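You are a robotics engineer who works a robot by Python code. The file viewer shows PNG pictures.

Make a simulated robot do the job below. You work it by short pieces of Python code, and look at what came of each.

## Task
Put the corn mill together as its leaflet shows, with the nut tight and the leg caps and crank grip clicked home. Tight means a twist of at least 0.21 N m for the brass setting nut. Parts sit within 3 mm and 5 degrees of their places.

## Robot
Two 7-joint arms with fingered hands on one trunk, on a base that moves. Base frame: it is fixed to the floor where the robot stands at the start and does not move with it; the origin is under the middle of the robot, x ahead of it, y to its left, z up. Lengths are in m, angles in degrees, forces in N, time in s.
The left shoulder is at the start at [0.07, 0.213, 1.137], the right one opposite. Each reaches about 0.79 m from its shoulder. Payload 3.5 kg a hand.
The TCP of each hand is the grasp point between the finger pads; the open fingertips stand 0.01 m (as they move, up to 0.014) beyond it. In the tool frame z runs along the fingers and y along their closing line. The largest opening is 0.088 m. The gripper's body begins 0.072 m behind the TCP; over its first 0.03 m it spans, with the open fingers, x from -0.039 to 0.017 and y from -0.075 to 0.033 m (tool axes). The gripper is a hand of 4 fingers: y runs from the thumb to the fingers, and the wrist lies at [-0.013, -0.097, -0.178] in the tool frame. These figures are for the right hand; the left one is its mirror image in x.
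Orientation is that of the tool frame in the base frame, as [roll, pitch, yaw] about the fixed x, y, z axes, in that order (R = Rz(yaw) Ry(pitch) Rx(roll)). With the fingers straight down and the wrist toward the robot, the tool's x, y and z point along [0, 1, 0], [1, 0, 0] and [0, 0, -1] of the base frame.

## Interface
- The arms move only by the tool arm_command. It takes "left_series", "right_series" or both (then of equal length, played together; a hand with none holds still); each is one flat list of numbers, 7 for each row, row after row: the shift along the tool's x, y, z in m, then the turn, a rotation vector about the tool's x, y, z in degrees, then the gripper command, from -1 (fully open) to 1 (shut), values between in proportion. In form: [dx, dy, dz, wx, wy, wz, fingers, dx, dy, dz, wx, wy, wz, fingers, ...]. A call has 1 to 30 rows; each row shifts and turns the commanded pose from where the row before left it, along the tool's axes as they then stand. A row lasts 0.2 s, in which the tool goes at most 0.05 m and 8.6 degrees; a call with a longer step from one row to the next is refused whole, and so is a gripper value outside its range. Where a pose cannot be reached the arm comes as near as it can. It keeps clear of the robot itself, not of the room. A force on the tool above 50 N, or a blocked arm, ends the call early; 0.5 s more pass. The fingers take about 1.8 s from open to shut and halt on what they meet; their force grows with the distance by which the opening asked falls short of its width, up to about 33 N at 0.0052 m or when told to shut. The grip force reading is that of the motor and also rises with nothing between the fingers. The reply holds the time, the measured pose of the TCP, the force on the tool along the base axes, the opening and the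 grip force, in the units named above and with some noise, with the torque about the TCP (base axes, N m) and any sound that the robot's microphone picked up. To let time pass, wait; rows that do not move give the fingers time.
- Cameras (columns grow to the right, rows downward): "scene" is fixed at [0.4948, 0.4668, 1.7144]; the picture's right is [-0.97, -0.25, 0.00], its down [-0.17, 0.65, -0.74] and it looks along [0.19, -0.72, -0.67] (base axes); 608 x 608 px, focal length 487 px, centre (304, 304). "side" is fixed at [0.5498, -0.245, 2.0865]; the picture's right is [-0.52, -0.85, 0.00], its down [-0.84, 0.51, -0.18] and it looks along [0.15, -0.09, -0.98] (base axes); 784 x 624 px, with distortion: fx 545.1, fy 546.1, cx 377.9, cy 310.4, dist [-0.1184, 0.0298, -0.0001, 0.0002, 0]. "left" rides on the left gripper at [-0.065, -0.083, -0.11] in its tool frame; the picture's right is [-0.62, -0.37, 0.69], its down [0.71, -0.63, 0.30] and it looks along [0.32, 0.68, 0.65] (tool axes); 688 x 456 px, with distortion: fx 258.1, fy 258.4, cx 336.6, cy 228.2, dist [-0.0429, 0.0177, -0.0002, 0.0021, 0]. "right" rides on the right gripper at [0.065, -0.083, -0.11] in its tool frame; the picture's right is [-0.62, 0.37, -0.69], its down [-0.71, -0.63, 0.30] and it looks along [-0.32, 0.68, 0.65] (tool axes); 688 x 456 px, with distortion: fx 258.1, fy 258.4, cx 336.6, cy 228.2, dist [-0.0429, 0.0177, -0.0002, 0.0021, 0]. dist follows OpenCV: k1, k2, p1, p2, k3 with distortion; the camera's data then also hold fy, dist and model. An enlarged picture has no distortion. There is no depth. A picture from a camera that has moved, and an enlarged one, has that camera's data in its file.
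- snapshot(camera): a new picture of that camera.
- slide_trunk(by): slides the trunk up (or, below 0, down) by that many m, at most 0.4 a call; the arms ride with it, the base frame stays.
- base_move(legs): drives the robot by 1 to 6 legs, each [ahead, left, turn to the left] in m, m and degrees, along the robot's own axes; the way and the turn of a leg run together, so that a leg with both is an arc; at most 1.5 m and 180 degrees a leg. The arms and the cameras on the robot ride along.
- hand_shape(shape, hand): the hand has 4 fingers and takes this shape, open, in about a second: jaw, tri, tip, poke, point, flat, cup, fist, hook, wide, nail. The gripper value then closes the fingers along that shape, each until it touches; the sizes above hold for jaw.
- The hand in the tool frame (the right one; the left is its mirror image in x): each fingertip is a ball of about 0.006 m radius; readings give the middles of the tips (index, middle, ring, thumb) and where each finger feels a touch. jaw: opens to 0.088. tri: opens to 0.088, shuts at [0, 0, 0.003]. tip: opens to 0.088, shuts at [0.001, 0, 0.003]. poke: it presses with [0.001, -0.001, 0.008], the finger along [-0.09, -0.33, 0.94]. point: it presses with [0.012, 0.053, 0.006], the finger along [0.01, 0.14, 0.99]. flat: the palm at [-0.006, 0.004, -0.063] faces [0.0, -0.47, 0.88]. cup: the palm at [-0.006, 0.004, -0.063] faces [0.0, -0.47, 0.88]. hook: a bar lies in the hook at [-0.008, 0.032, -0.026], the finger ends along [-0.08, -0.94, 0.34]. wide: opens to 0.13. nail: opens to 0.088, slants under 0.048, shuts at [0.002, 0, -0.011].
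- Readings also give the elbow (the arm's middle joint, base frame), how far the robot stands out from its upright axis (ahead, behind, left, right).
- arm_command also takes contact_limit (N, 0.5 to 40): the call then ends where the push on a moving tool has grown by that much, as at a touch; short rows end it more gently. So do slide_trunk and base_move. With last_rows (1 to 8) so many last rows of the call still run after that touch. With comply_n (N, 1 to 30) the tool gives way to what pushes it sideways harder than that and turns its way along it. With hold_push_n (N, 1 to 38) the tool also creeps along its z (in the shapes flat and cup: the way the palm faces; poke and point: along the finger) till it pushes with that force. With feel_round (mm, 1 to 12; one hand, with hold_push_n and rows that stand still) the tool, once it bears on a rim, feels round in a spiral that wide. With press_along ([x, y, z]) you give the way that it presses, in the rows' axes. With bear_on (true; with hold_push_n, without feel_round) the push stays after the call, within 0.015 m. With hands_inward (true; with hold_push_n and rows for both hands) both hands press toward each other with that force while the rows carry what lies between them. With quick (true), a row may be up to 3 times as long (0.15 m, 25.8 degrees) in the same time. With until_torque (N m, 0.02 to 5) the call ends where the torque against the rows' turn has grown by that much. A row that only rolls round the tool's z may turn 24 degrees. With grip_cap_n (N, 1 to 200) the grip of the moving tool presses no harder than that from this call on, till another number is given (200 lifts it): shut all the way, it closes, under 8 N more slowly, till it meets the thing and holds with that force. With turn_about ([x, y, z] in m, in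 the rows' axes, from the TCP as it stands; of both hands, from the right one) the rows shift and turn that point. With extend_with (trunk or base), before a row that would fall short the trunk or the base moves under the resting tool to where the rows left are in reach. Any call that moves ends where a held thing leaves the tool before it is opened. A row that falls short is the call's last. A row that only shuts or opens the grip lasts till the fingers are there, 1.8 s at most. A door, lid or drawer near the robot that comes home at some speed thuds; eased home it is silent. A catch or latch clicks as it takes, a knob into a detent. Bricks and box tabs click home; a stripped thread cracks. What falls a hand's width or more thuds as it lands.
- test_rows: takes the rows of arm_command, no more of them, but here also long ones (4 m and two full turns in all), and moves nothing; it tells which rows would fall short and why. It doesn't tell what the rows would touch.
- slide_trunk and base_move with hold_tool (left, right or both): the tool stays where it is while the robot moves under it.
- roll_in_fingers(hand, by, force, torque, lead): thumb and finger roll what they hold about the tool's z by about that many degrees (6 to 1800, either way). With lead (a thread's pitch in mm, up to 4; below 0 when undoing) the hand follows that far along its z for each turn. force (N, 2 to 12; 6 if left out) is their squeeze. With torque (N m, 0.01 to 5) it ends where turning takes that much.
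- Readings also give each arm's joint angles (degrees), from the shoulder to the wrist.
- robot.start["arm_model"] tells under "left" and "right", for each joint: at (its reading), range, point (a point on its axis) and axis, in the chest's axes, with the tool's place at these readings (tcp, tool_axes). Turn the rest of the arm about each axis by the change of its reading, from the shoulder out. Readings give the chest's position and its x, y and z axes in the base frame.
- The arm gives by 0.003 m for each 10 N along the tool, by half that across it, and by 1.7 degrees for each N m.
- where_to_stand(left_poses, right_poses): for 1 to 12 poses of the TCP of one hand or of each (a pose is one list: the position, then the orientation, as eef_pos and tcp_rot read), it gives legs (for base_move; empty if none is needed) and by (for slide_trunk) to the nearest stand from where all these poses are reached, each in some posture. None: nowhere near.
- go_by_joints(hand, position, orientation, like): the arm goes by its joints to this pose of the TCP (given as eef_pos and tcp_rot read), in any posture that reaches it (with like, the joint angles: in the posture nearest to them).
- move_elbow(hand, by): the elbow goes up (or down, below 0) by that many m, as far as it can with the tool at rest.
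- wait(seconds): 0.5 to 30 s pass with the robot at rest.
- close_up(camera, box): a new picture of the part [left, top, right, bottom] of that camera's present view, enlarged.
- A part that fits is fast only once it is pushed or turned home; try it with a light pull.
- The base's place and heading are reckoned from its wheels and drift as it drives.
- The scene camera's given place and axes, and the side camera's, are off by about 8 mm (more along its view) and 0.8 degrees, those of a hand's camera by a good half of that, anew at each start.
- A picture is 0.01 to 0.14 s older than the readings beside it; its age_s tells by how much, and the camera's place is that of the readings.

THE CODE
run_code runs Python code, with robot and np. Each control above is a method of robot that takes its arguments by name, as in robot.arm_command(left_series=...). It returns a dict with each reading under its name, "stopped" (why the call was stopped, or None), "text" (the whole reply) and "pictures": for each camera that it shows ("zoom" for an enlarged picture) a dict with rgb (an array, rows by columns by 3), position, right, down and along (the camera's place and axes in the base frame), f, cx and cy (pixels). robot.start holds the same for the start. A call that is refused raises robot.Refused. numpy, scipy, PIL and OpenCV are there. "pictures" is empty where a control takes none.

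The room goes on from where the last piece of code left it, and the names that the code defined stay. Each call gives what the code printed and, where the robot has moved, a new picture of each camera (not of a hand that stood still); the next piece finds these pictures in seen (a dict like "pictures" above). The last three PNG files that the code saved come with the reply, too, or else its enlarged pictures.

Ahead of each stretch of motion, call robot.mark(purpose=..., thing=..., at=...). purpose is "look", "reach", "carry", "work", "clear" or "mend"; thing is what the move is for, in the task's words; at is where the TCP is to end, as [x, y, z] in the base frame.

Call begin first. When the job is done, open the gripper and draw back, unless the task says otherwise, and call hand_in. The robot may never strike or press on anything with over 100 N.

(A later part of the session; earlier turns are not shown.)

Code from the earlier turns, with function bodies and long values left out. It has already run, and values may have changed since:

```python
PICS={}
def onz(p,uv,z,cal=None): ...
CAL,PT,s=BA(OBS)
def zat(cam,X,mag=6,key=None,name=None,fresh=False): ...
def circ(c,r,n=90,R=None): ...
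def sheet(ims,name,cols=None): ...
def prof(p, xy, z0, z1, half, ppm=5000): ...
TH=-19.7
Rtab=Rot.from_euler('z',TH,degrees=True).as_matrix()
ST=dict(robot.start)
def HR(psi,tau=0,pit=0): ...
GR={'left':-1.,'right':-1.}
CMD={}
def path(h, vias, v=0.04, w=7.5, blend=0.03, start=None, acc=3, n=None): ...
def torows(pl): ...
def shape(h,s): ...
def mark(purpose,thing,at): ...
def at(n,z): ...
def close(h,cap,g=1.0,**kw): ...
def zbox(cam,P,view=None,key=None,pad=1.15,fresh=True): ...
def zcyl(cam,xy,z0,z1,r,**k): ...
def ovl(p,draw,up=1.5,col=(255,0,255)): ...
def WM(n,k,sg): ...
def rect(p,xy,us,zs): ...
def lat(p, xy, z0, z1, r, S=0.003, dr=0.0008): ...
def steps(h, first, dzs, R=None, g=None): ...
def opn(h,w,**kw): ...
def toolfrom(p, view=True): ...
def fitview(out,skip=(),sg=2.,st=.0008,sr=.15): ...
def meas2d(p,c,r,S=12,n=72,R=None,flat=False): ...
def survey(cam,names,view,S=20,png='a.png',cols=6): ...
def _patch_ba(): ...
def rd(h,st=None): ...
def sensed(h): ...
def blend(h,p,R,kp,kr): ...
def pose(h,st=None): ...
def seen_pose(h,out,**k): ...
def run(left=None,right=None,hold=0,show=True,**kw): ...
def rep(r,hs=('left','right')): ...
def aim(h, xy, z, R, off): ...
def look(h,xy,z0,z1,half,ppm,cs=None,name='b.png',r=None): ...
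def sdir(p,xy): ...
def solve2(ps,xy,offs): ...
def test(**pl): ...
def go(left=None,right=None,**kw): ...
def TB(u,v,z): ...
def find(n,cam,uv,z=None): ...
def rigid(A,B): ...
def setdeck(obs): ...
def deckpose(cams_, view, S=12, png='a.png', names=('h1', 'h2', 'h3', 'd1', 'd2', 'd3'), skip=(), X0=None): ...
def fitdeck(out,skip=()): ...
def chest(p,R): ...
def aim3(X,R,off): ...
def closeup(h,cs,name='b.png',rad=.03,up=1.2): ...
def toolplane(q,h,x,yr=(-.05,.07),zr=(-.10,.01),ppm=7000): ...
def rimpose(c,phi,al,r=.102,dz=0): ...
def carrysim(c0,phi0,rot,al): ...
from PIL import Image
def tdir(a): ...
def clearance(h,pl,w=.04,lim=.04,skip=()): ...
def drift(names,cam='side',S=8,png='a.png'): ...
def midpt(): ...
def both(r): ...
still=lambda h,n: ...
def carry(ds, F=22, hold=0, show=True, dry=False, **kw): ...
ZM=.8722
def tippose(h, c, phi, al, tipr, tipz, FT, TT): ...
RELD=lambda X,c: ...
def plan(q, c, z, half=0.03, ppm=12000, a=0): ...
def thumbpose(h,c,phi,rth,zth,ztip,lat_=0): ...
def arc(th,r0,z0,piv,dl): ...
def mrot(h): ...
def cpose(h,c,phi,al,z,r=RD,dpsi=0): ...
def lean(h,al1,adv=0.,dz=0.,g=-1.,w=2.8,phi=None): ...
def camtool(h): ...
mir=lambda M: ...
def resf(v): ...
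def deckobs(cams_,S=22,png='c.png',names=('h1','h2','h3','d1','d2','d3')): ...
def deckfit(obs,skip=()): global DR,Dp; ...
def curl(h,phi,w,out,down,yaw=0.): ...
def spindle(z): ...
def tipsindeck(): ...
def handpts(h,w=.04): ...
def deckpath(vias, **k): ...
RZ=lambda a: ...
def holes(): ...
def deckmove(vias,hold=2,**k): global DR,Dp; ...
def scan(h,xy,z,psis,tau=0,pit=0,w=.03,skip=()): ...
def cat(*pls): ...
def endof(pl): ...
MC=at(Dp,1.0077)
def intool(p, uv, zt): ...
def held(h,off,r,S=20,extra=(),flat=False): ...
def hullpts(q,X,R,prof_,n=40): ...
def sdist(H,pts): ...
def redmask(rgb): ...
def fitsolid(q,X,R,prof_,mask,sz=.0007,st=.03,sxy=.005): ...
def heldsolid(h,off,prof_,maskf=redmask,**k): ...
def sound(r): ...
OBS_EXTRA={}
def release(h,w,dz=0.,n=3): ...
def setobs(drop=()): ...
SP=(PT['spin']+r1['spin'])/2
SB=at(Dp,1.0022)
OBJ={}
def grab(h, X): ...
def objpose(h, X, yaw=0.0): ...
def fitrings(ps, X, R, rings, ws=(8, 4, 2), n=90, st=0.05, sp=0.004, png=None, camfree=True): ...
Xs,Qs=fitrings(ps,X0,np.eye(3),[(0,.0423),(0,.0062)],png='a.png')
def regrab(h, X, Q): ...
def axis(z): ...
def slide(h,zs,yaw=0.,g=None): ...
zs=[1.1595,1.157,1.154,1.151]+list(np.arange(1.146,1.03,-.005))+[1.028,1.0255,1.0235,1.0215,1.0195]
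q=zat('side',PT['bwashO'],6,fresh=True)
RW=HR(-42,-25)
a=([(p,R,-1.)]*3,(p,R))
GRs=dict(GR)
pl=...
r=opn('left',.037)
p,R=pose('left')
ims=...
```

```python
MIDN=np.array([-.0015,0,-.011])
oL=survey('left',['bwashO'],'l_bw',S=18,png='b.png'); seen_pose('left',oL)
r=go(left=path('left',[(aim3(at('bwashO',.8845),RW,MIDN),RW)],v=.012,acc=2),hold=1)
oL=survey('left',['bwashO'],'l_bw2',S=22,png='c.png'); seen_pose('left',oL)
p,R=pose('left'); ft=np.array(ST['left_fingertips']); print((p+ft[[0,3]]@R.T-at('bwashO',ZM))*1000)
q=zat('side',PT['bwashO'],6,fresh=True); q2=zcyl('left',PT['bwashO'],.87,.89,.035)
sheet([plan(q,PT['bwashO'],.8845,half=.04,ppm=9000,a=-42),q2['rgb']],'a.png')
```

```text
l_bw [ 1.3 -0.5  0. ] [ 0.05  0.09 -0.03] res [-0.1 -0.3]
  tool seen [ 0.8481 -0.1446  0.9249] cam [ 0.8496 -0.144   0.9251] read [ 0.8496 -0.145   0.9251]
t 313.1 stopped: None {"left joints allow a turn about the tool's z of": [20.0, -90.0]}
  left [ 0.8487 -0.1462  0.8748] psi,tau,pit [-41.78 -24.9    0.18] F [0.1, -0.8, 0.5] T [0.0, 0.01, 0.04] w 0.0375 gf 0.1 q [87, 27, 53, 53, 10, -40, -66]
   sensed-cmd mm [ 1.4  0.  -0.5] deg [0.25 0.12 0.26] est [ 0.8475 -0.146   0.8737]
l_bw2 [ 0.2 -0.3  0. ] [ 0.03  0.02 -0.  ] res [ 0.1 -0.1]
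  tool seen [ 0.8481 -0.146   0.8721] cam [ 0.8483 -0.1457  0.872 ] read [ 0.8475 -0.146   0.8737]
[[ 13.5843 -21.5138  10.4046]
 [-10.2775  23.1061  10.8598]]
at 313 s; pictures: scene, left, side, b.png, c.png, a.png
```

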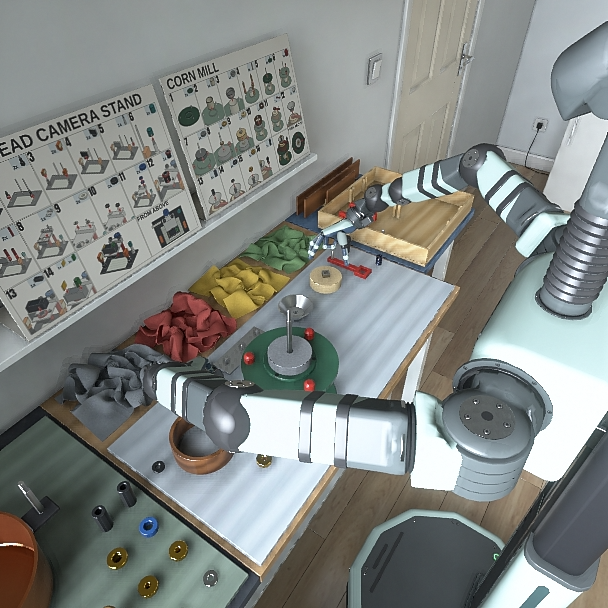

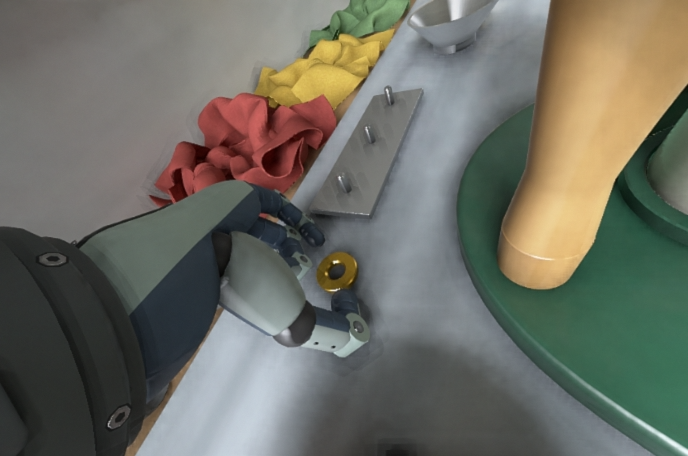

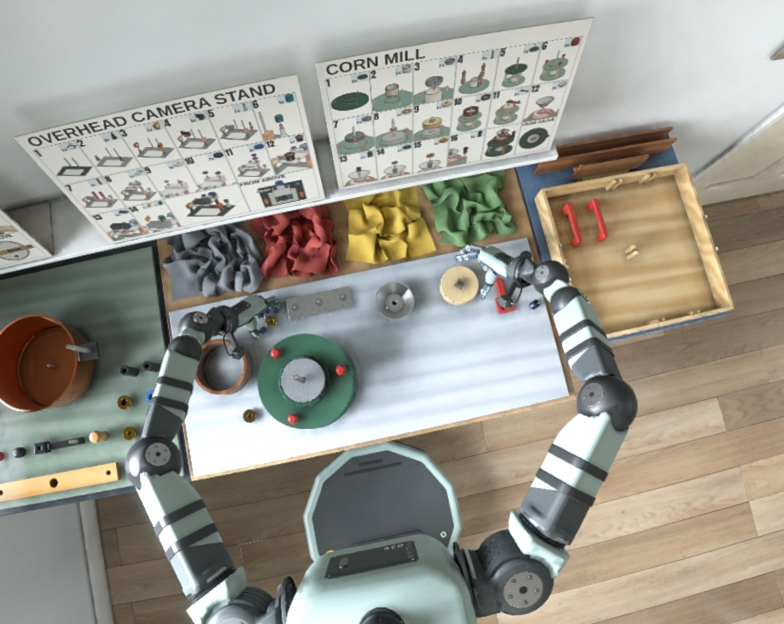

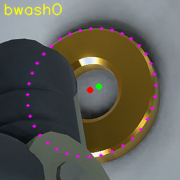

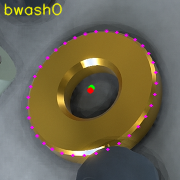

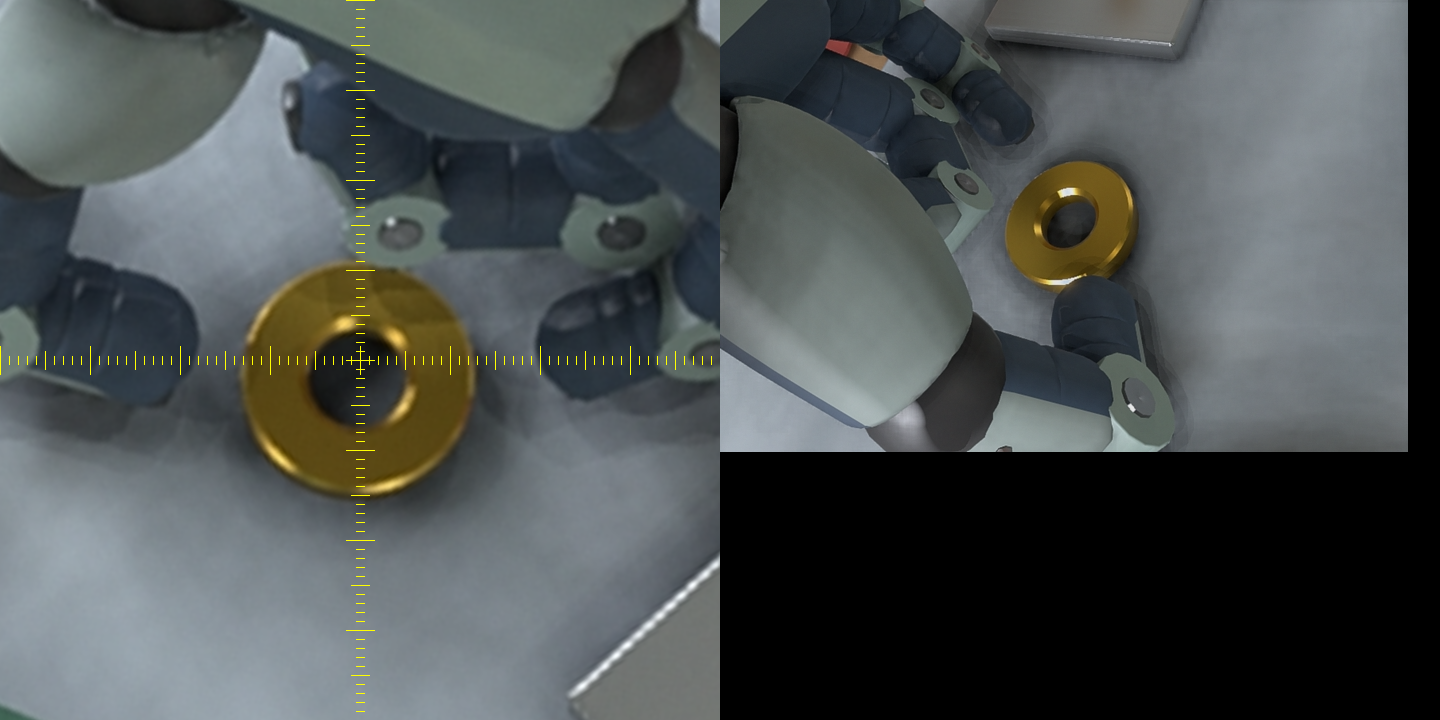

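```python
def nailpick(h,corr,cap=5,push=3):
    p,R=pose(h); down=[float(x) for x in R.T@[0,0,-1.]]
    r=run(**{h:([(p+corr,R,GR[h])],(p,R))},show=False)
    r=run(**{h:([(pose(h)[0],pose(h)[1],GR[h])]*4,pose(h))},hold_push_n=push,press_along=down); print(r.get(h+'_touch'),r[h+'_fingertips'])
    tch=r.get(h+'_touch')
    if not tch or tch[1] is not None or tch[2] is not None: print('not on the nails'); return None
    r=run(**{h:([(pose(h)[0],pose(h)[1],1.)],pose(h))},hold_push_n=push,press_along=down,grip_cap_n=cap); print(r.get(h+'_touch'),r[h+'_fingertips'])
    return r
r=nailpick('left',-tdir(48)*.0020-tdir(-42)*.0008-[0,0,.0005])
q=zat('side',PT['bwashO'],6,fresh=True); q2=zcyl('left',PT['bwashO'],.87,.89,.025)
sheet([plan(q,PT['bwashO'],.878,half=.04,ppm=9000,a=-42),q2['rgb']],'a.png')
```

```text
t 314.6 stopped: None {'left_mean force': [0.24, 0.0, 0.3], 'left_touch': [[0.0027, 0.021, -0.0049], None, None, [0.003, -0.0208, -0.0049]], "left joints allow a turn about the tool's z of": [20.0, -90.0]}
  left [ 0.8468 -0.1466  0.8676] psi,tau,pit [-41.78 -24.9    0.18] F [-0.1, -0.8, 1.0] T [-0.02, 0.0, -0.01] w 0.0376 gf 0.1 q [86, 27, 53, 53, 10, -39, -66]
   sensed-cmd mm [ 1.1 -0.4 -4.4] deg [ 0.1  -0.02  0.09] est [ 0.8465 -0.1461  0.8676]
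[[0.0027, 0.021, -0.0049], None, None, [0.003, -0.0208, -0.0049]] [[-0.0005, 0.0249, -0.0111], [0.0075, -0.0033, -0.0385], [0.0213, -0.0065, -0.0457], [-0.0004, -0.0257, -0.0115]]
t 315.5 stopped: None {'left_touch': [None, None, None, [0.0017, -0.0223, -0.0055]], "left joints allow a turn about the tool's z of": [20.0, -90.0]}
  left [ 0.8468 -0.1459  0.8684] psi,tau,pit [-41.83 -24.9    0.27] F [0.3, 1.6, 3.6] T [0.08, -0.02, 0.01] w 0.026 gf 0.0 q [86, 27, 53, 53, 10, -39, -66]
   sensed-cmd mm [-0.2  0.3 -0.2] deg [0.11 0.03 0.01] est [ 0.8464 -0.146   0.8674]
[None, None, None, [0.0017, -0.0223, -0.0055]] [[-0.0017, 0.0166, -0.0103], [0.0075, -0.0033, -0.0385], [0.0213, -0.0065, -0.0457], [-0.0017, -0.0211, -0.0117]]
at 316 s; pictures: scene, left, side, a.png
```

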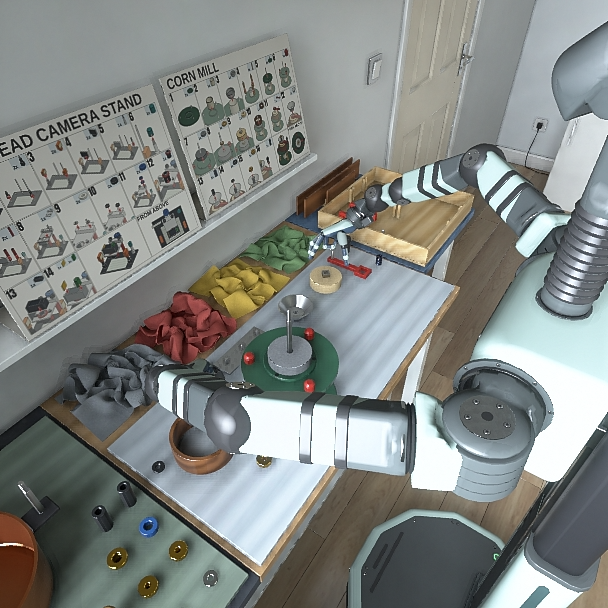

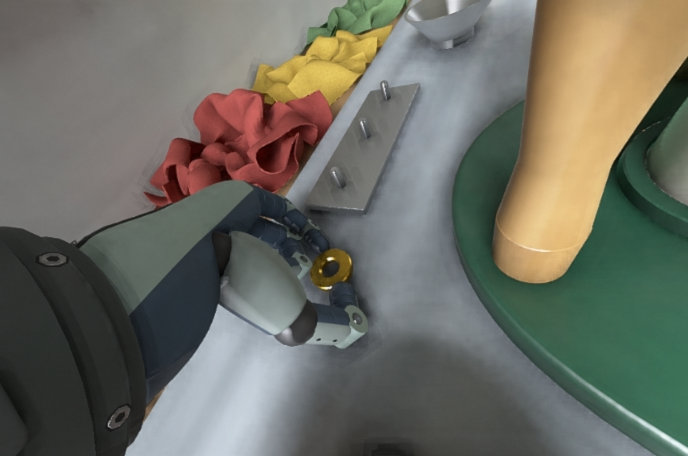

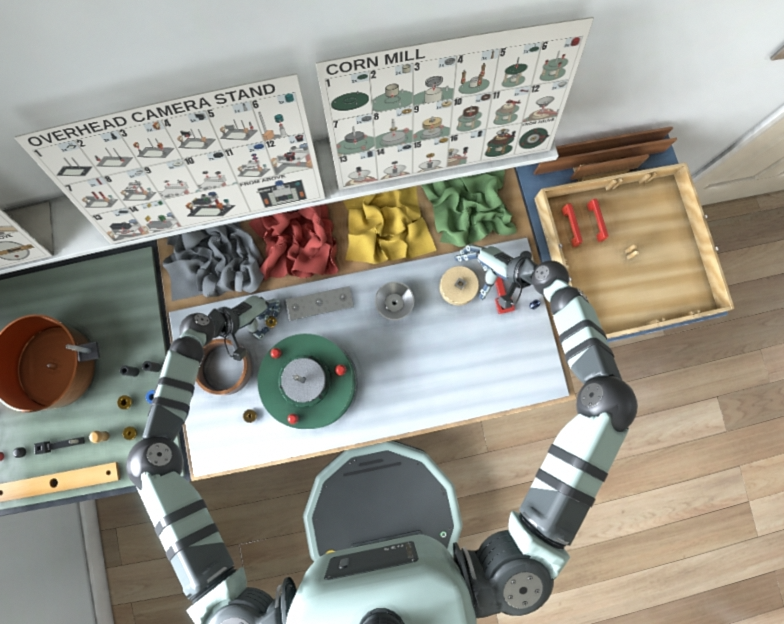

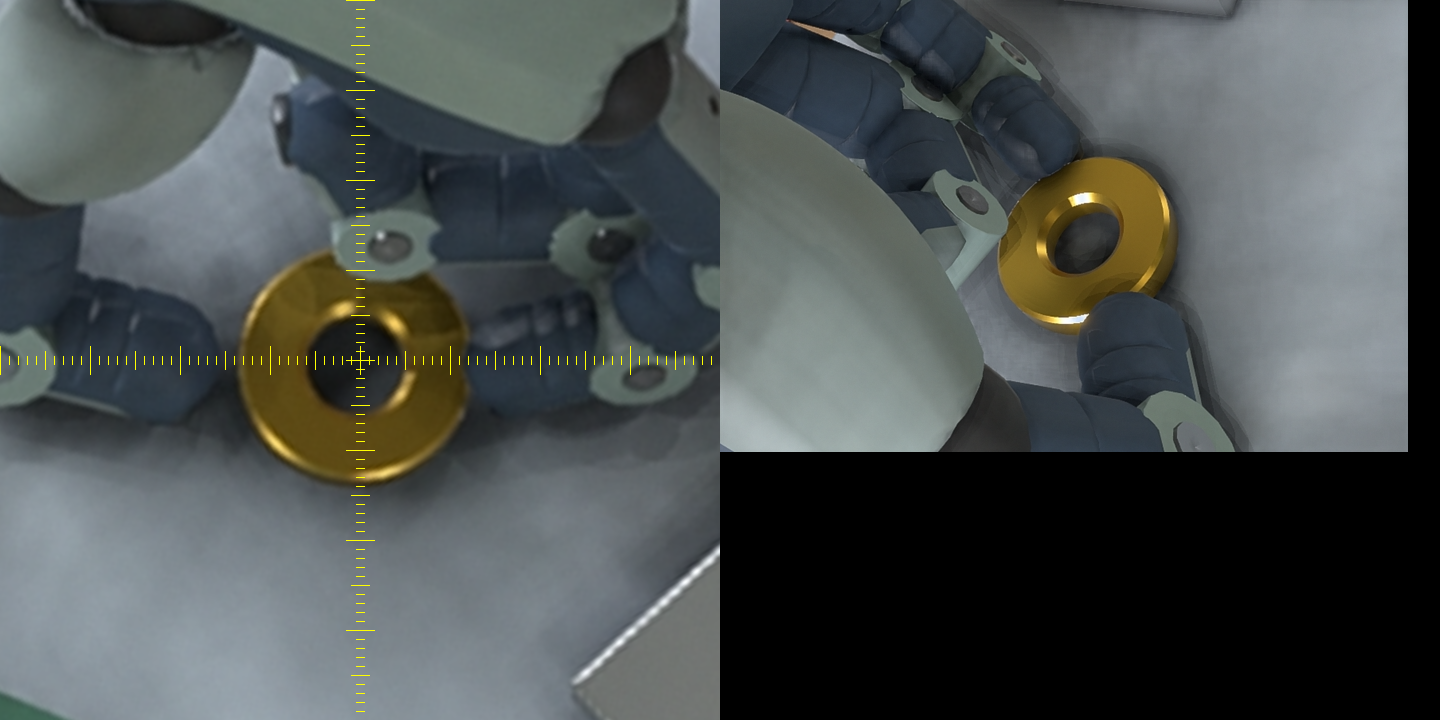

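```python
p,R=pose('left'); down=[float(x) for x in R.T@[0,0,-1.]]
r=run(left=([(p,R,1.)]*4,(p,R)),hold_push_n=2,press_along=down,grip_cap_n=5); print(r.get('left_touch'),r['left_fingertips'])
q=zat('side',PT['bwashO'],6,fresh=True); q2=zcyl('left',PT['bwashO'],.87,.89,.025)
sheet([plan(q,PT['bwashO'],.878,half=.04,ppm=9000,a=-42),q2['rgb']],'a.png')
```

```text
t 316.8 stopped: None {'left_mean force': [-0.26, 0.72, 2.09], 'left_touch': [[-0.0016, 0.0106, -0.0074], None, None, [0.0004, -0.0128, -0.0074]], "left joints allow a turn about the tool's z of": [20.0, -90.0]}
  left [ 0.8466 -0.1461  0.8686] psi,tau,pit [-41.78 -24.9    0.18] F [-0.3, 0.9, 3.2] T [0.04, 0.0, 0.01] w 0.0197 gf 2.7 q [86, 27, 53, 53, 10, -39, -66]
   sensed-cmd mm [-0.3 -0.1  0.2] deg [-0.   -0.02  0.02] est [ 0.8462 -0.146   0.8676]
[[-0.0016, 0.0106, -0.0074], None, None, [0.0004, -0.0128, -0.0074]] [[-0.002, 0.0148, -0.0098], [0.008, -0.0037, -0.0446], [0.0208, -0.0048, -0.0518], [-0.0023, -0.0182, -0.0122]]
at 317 s; pictures: scene, left, side, a.png
```

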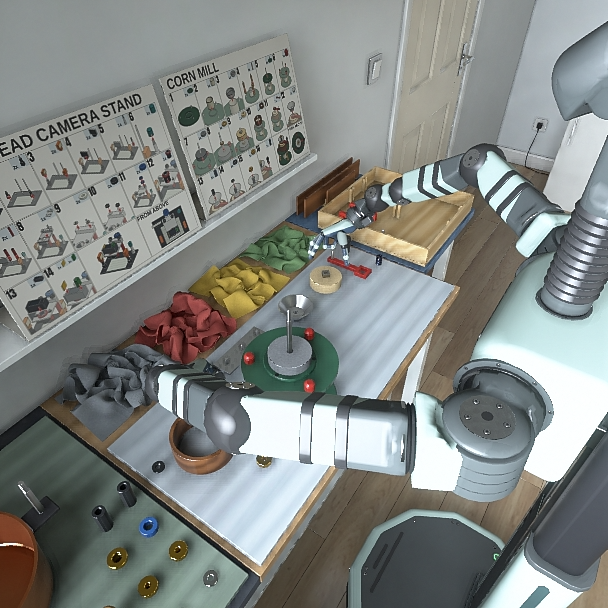

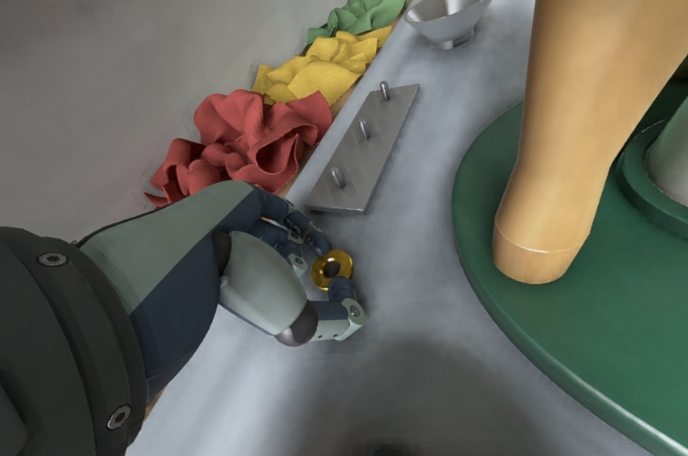

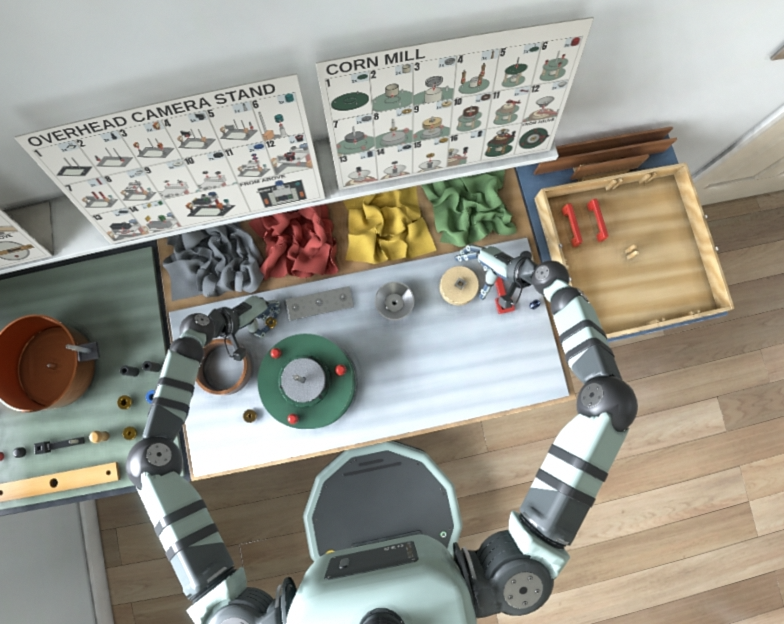

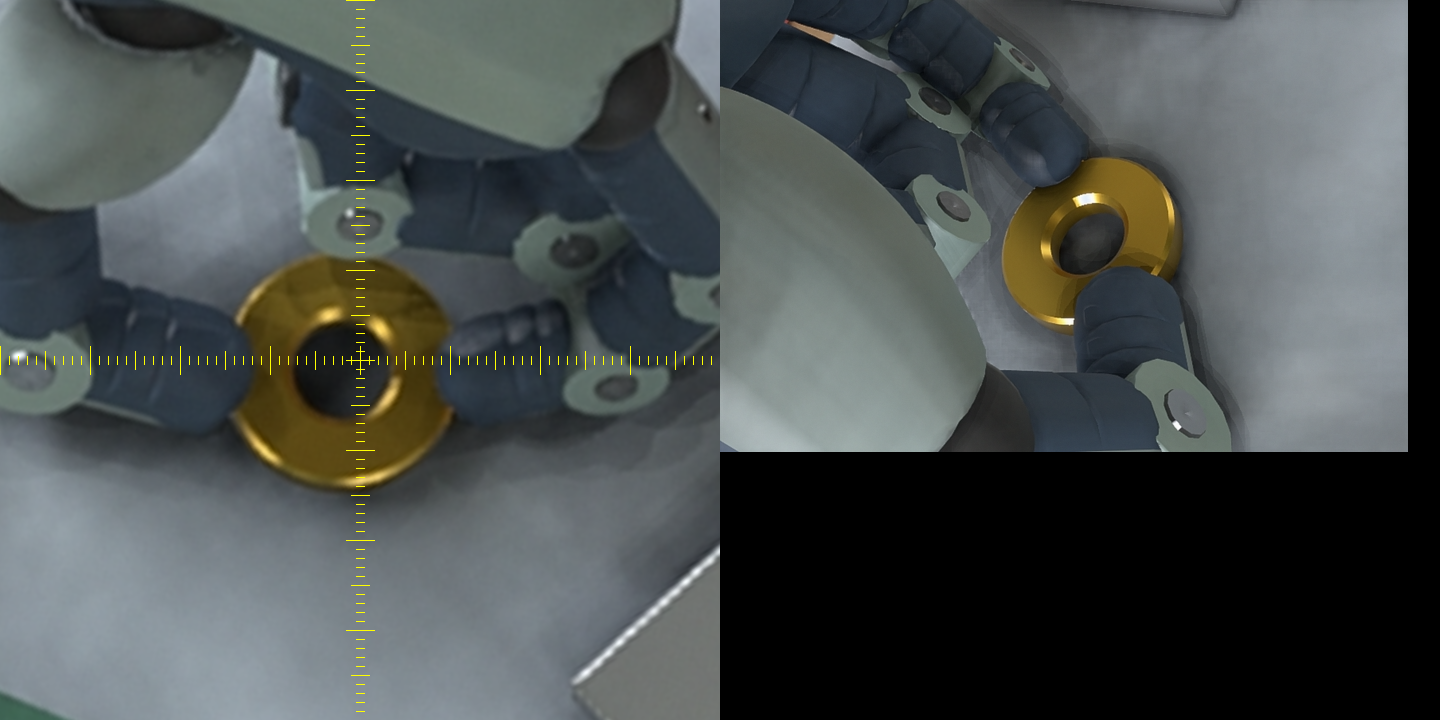

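```python
oL=survey('left',['bwashO'],'l_bw3',S=25,png=None); q=PICS[oL['bwashO'][0]]; t,Rt=toolfrom(q,False); Xw=onz(dict(q,view=None),oL['bwashO'][1],.8763+t[2]-pose('left')[0][2]); grab('left',Xw-t+pose('left')[0])
p,R=pose('left'); mark('carry','brass washer',at(SP,1.135))
r=go(left=steps('left',p+[0,0,.004],[-.006,-.008,-.006]),hold=2); print(r.get('left_touch'),r['left_fingertips'])
p,R=pose('left'); X=p+R@OBJ['left'][0]
ps=[zbox(c,np.vstack([circ(X+[0,0,.012],.022,8),circ(X-[0,0,.012],.022,8)])) for c in('side','left')]
Xw,Qw=fitrings(ps,X,np.eye(3),[(0,.0122),(0,.0066)],ws=(16,8,4,2),st=.15,png='a.png'); print((Xw-X)*1000,np.degrees(Qw[:2,2]))
```

```text
in tool [-0.1 -0.8 -9.6]
t 318.2 stopped: None {'left_mean force': [0.22, 0.28, 0.01], 'left_touch': [[0.0006, 0.0097, -0.0074], None, None, [0.0004, -0.0143, -0.0049]], "left joints allow a turn about the tool's z of": [20.0, -100.0]}
  left [ 0.846  -0.1455  0.8919] psi,tau,pit [-41.78 -24.9    0.18] F [-1.0, -0.3, -0.8] T [0.0, 0.02, 0.02] w 0.0184 gf 2.3 q [90, 29, 52, 58, 12, -38, -65]
   sensed-cmd mm [0.3 0.5 0. ] deg [ 0.03 -0.03  0.05] est [ 0.8463 -0.1459  0.8916]
[[0.0006, 0.0097, -0.0074], None, None, [0.0004, -0.0143, -0.0049]] [[-0.0016, 0.014, -0.0096], [0.008, -0.0037, -0.0446], [0.0215, -0.0051, -0.0515], [-0.0034, -0.0182, -0.0109]]
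[-2.9155  0.1119  7.7807] [1.1023 1.8697]
at 318 s; pictures: scene, left, side, a.png
```

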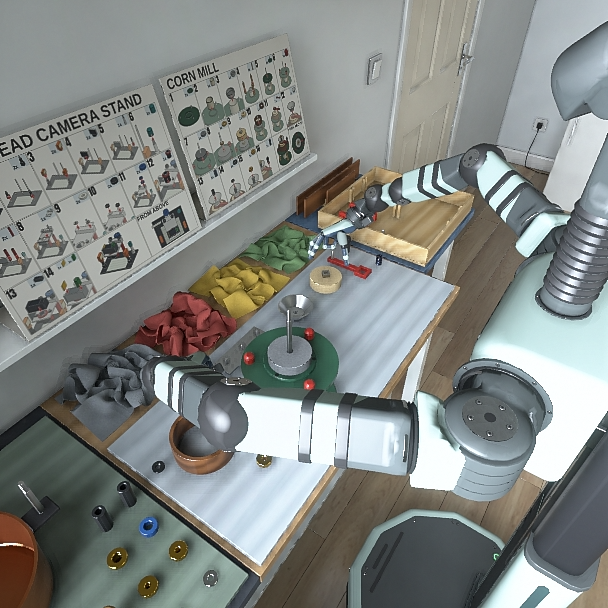

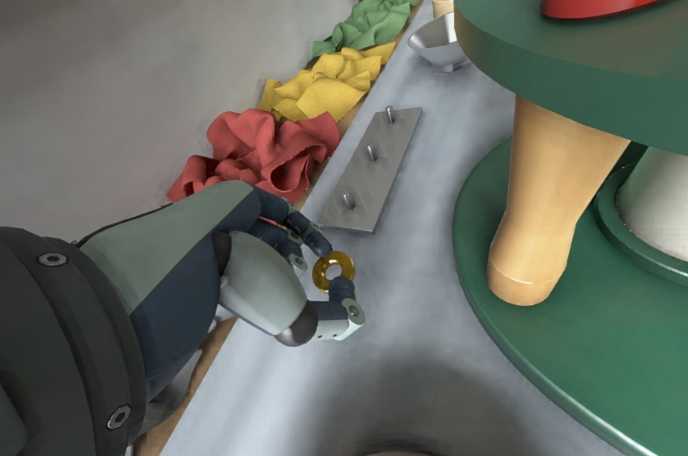

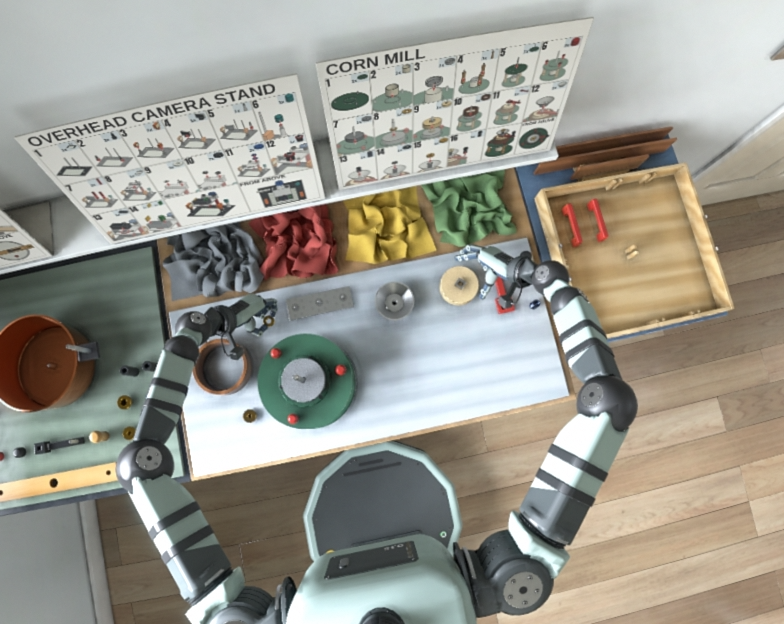

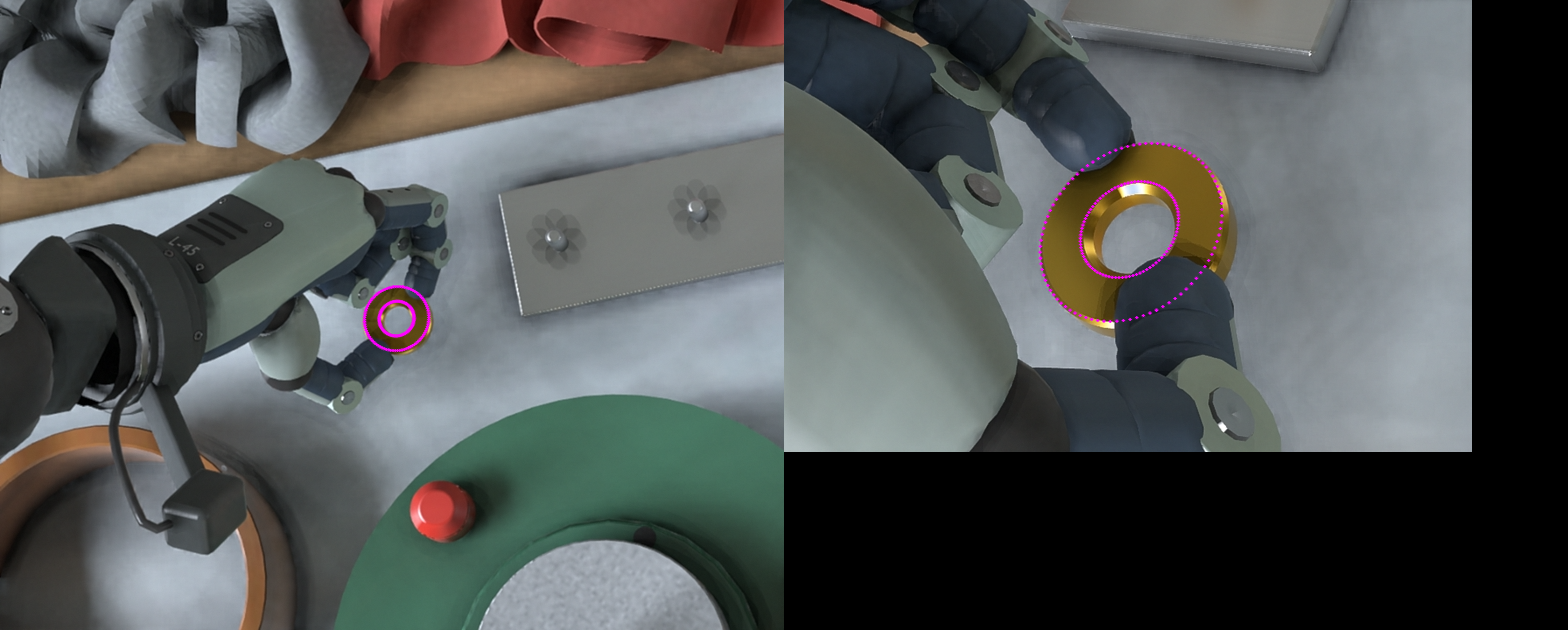

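```python
p,R=pose('left'); X=p+R@OBJ['left'][0]; u_=at(X-SP,0); u_/=np.linalg.norm(u_)
pl=path('left',[objpose('left',at(X,1.02),0),objpose('left',at(SP+u_*.06,1.16),-2),objpose('left',at(SP,1.158),-3),objpose('left',at(SP,1.142),-3)],v=.028,blend=.05,acc=4)
cl=clearance('left',pl,w=.026); print(len(pl[0]),cl)
r=go(left=pl,hold=3); print(r.get('left_touch'),r['left_fingertips'])
ps=[zcyl(c,SP,1.125,1.15,.02,key='w_'+c) for c in('side','scene','left')]
sheet([plan(ps[0],SP,1.142,half=.025,ppm=14000,a=-TH),prof(ps[1],at(SP,0),1.11,1.16,.025,14000),prof(ps[2],at(SP,0),1.11,1.16,.025,14000)],'a.png',2)
```

```text
16 {'topA': (0.036, 0, 18), 'hoop': (0.036, 0, 15), 'deck': (0.026, 0, 18), 'drawer': (0.025, 0, 13), 'spin': (0.007, 16, 8)}
t 322.1 stopped: None {'left_mean force': [0.46, -0.04, -0.15], 'left_touch': [[-0.0004, 0.0116, -0.0077], None, None, [0.0022, -0.0128, -0.0057]], "left joints allow a turn about the tool's z of": [210.0, -130.0]}
  left [ 0.6761 -0.1538  1.134 ] psi,tau,pit [-44.88 -25.1    0.18] F [-0.6, 0.1, -0.5] T [0.01, 0.01, 0.01] w 0.0184 gf 2.8 q [132, 47, 59, 113, 31, -27, -43]
   sensed-cmd mm [-0.8  1.3 -0. ] deg [-0.09  0.13 -0.06] est [ 0.6767 -0.1539  1.1333]
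[[-0.0004, 0.0116, -0.0077], None, None, [0.0022, -0.0128, -0.0057]] [[-0.0016, 0.014, -0.0096], [0.008, -0.0037, -0.0446], [0.0215, -0.0051, -0.0515], [-0.0034, -0.0182, -0.0109]]
at 322 s; pictures: scene, left, side, a.png
```

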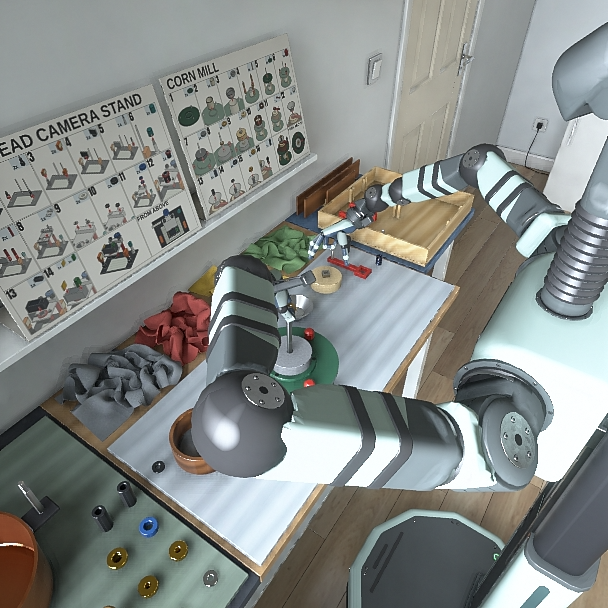

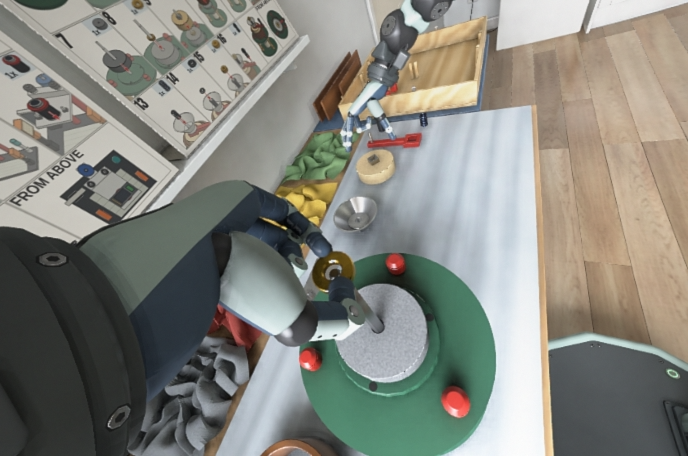

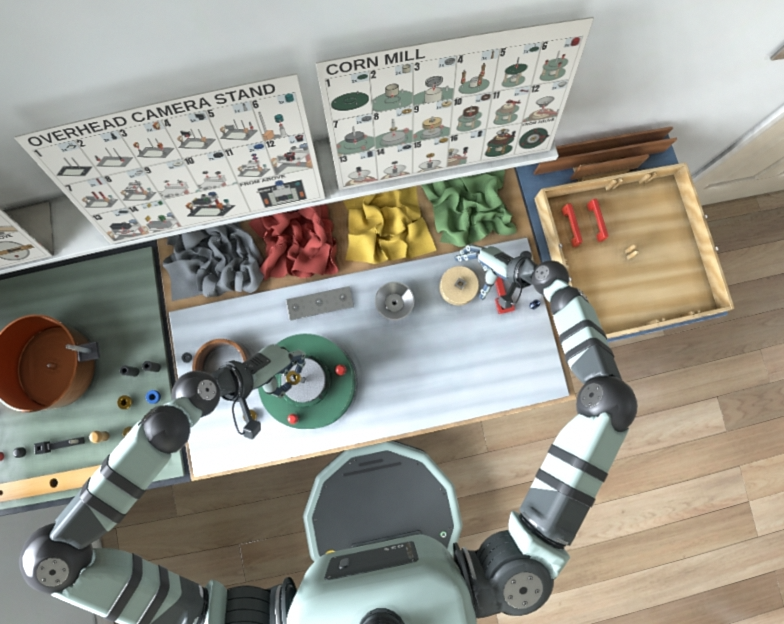

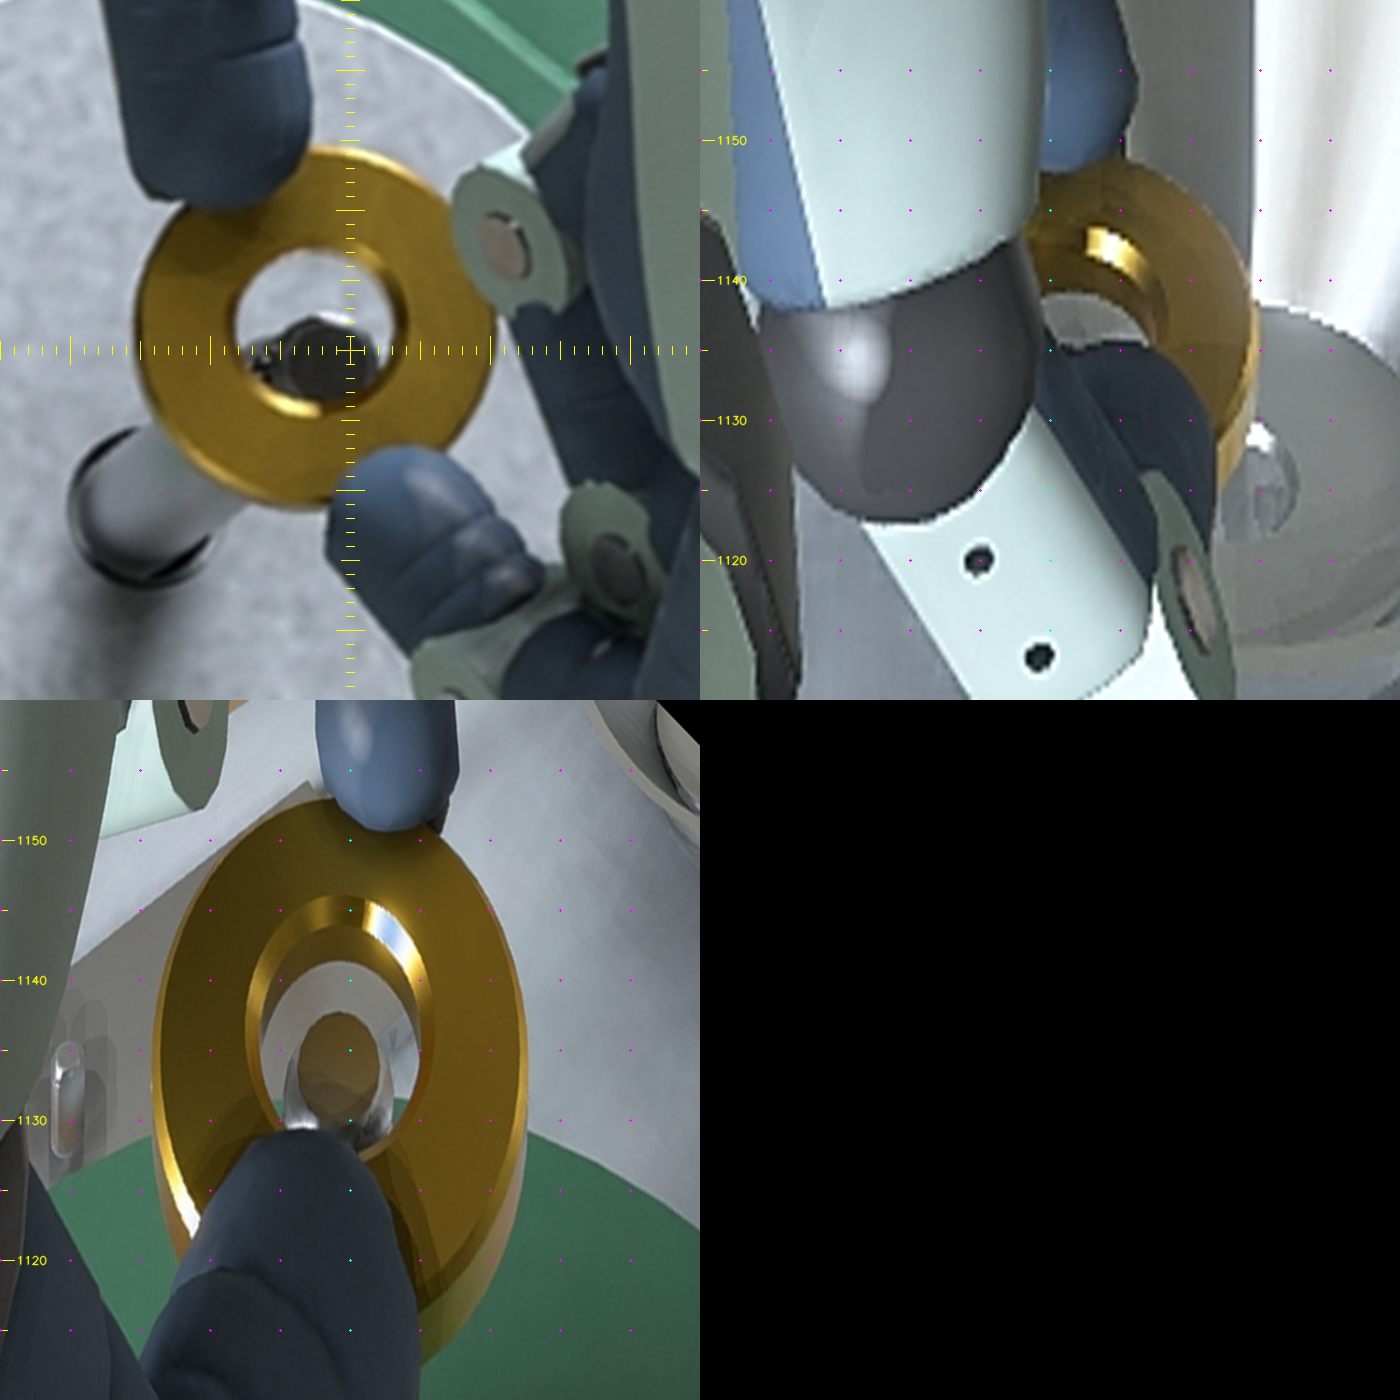

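```python
import inspect
print(OBJ)
print(pose('left'), CMD.keys())
```

```text
{'left': (array([-0.0001, -0.0008, -0.0096]), array([[ 0.7957,  0.4344, -0.4221],
       [ 0.4774, -0.8787, -0.0043],
       [-0.3728, -0.1981, -0.9065]]))}
(array([ 0.6767, -0.1539,  1.1333]), array([[ 0.8171,  0.4304, -0.3835],
       [ 0.3916, -0.9026, -0.1787],
       [-0.4231, -0.0042, -0.9061]])) dict_keys(['left', 'right'])
at 322 s; pictures: none, as the robot has not moved
```

```python
p,R=pose('left'); Xw=p+R@OBJ['left'][0]; print(Xw, SP)
qs=[zat(c,SP+[0,0,.006],6,'w2_'+c,fresh=True) for c in('side','scene','left')]
ims=[plan(qs[0],SP,1.141,.025,12000,-TH),prof(qs[1],SP[:2],1.115,1.165,.025,12000),prof(qs[2],SP[:2],1.115,1.165,.025,12000)]
sheet(ims,'a.png',3)
```

```text
[ 0.6799 -0.1515  1.142 ] [ 0.6803 -0.1522  1.1325]
at 322 s; pictures: a.png
```

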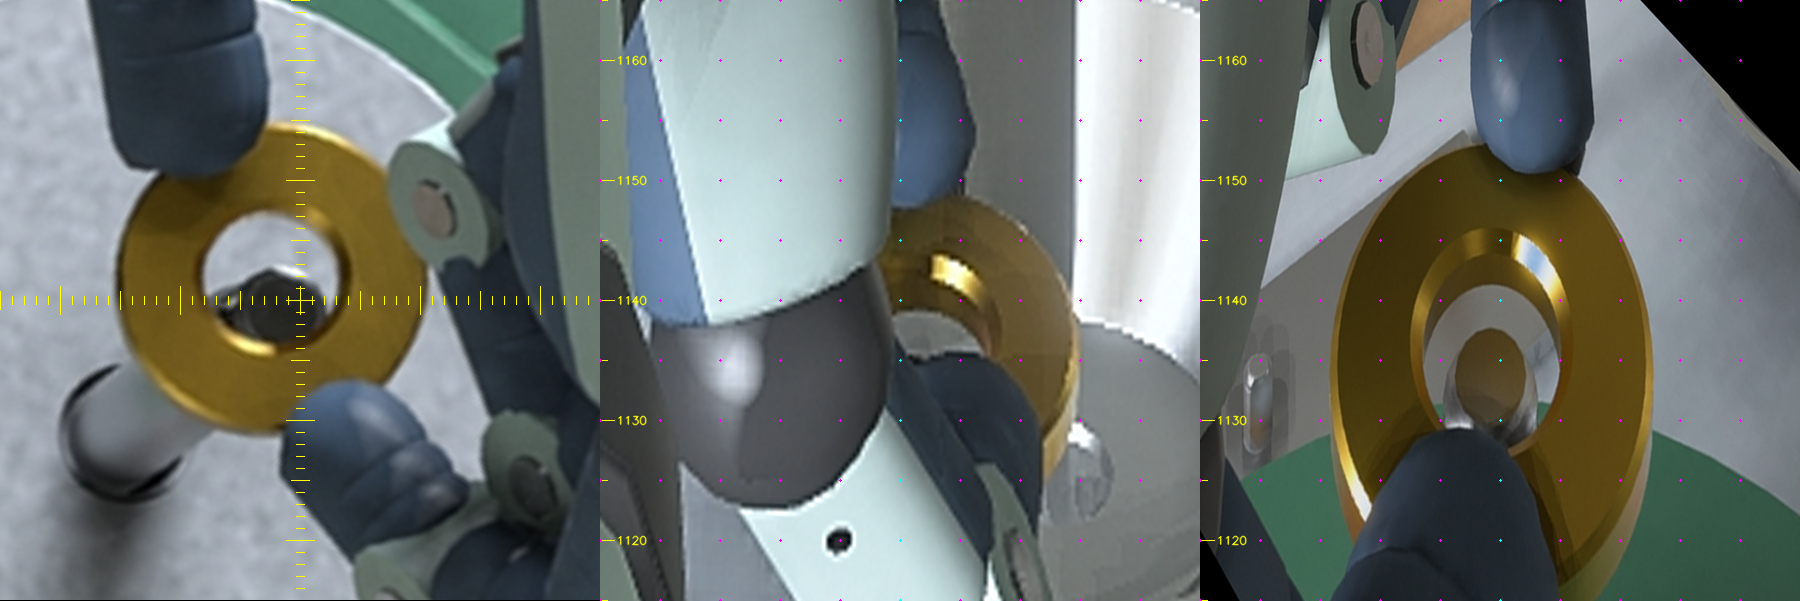

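```python
p,R=pose('left'); Q=R@OBJ['left'][1]
regrab('left',at(SP,1.142)+[-.0021,.0020,0],Q)
mark('carry','brass washer',objpose('left',axis(1.028))[0])
pl=slide('left',[1.141,1.139,1.136,1.133,1.129,1.124,1.119,1.114])
r=go(left=pl,contact_limit=2)
qs=[zat(c,at(SP,1.118),6,'w2_'+c,fresh=True) for c in('side','scene','left')]
ims=[plan(qs[0],SP,1.114,.025,12000,-TH),prof(qs[1],SP[:2],1.09,1.14,.025,12000),prof(qs[2],SP[:2],1.09,1.14,.025,12000)]
sheet(ims,'a.png',3)
```

```text
t 324.2 stopped: None {'left_touch': [[-0.0005, 0.0105, -0.0072], None, None, [0.0011, -0.0132, -0.0051]], "left joints allow a turn about the tool's z of": [210.0, -130.0]}
  left [ 0.6792 -0.155   1.106 ] psi,tau,pit [-41.93 -25.2    0.27] F [-0.3, -0.1, 1.3] T [0.01, -0.01, -0.01] w 0.0184 gf 3.2 q [128, 47, 59, 115, 31, -21, -42]
   sensed-cmd mm [0.8 0.2 0.2] deg [-0.11  0.17 -0.19] est [ 0.6792 -0.156   1.1053]
at 324 s; pictures: scene, left, side, a.png
```

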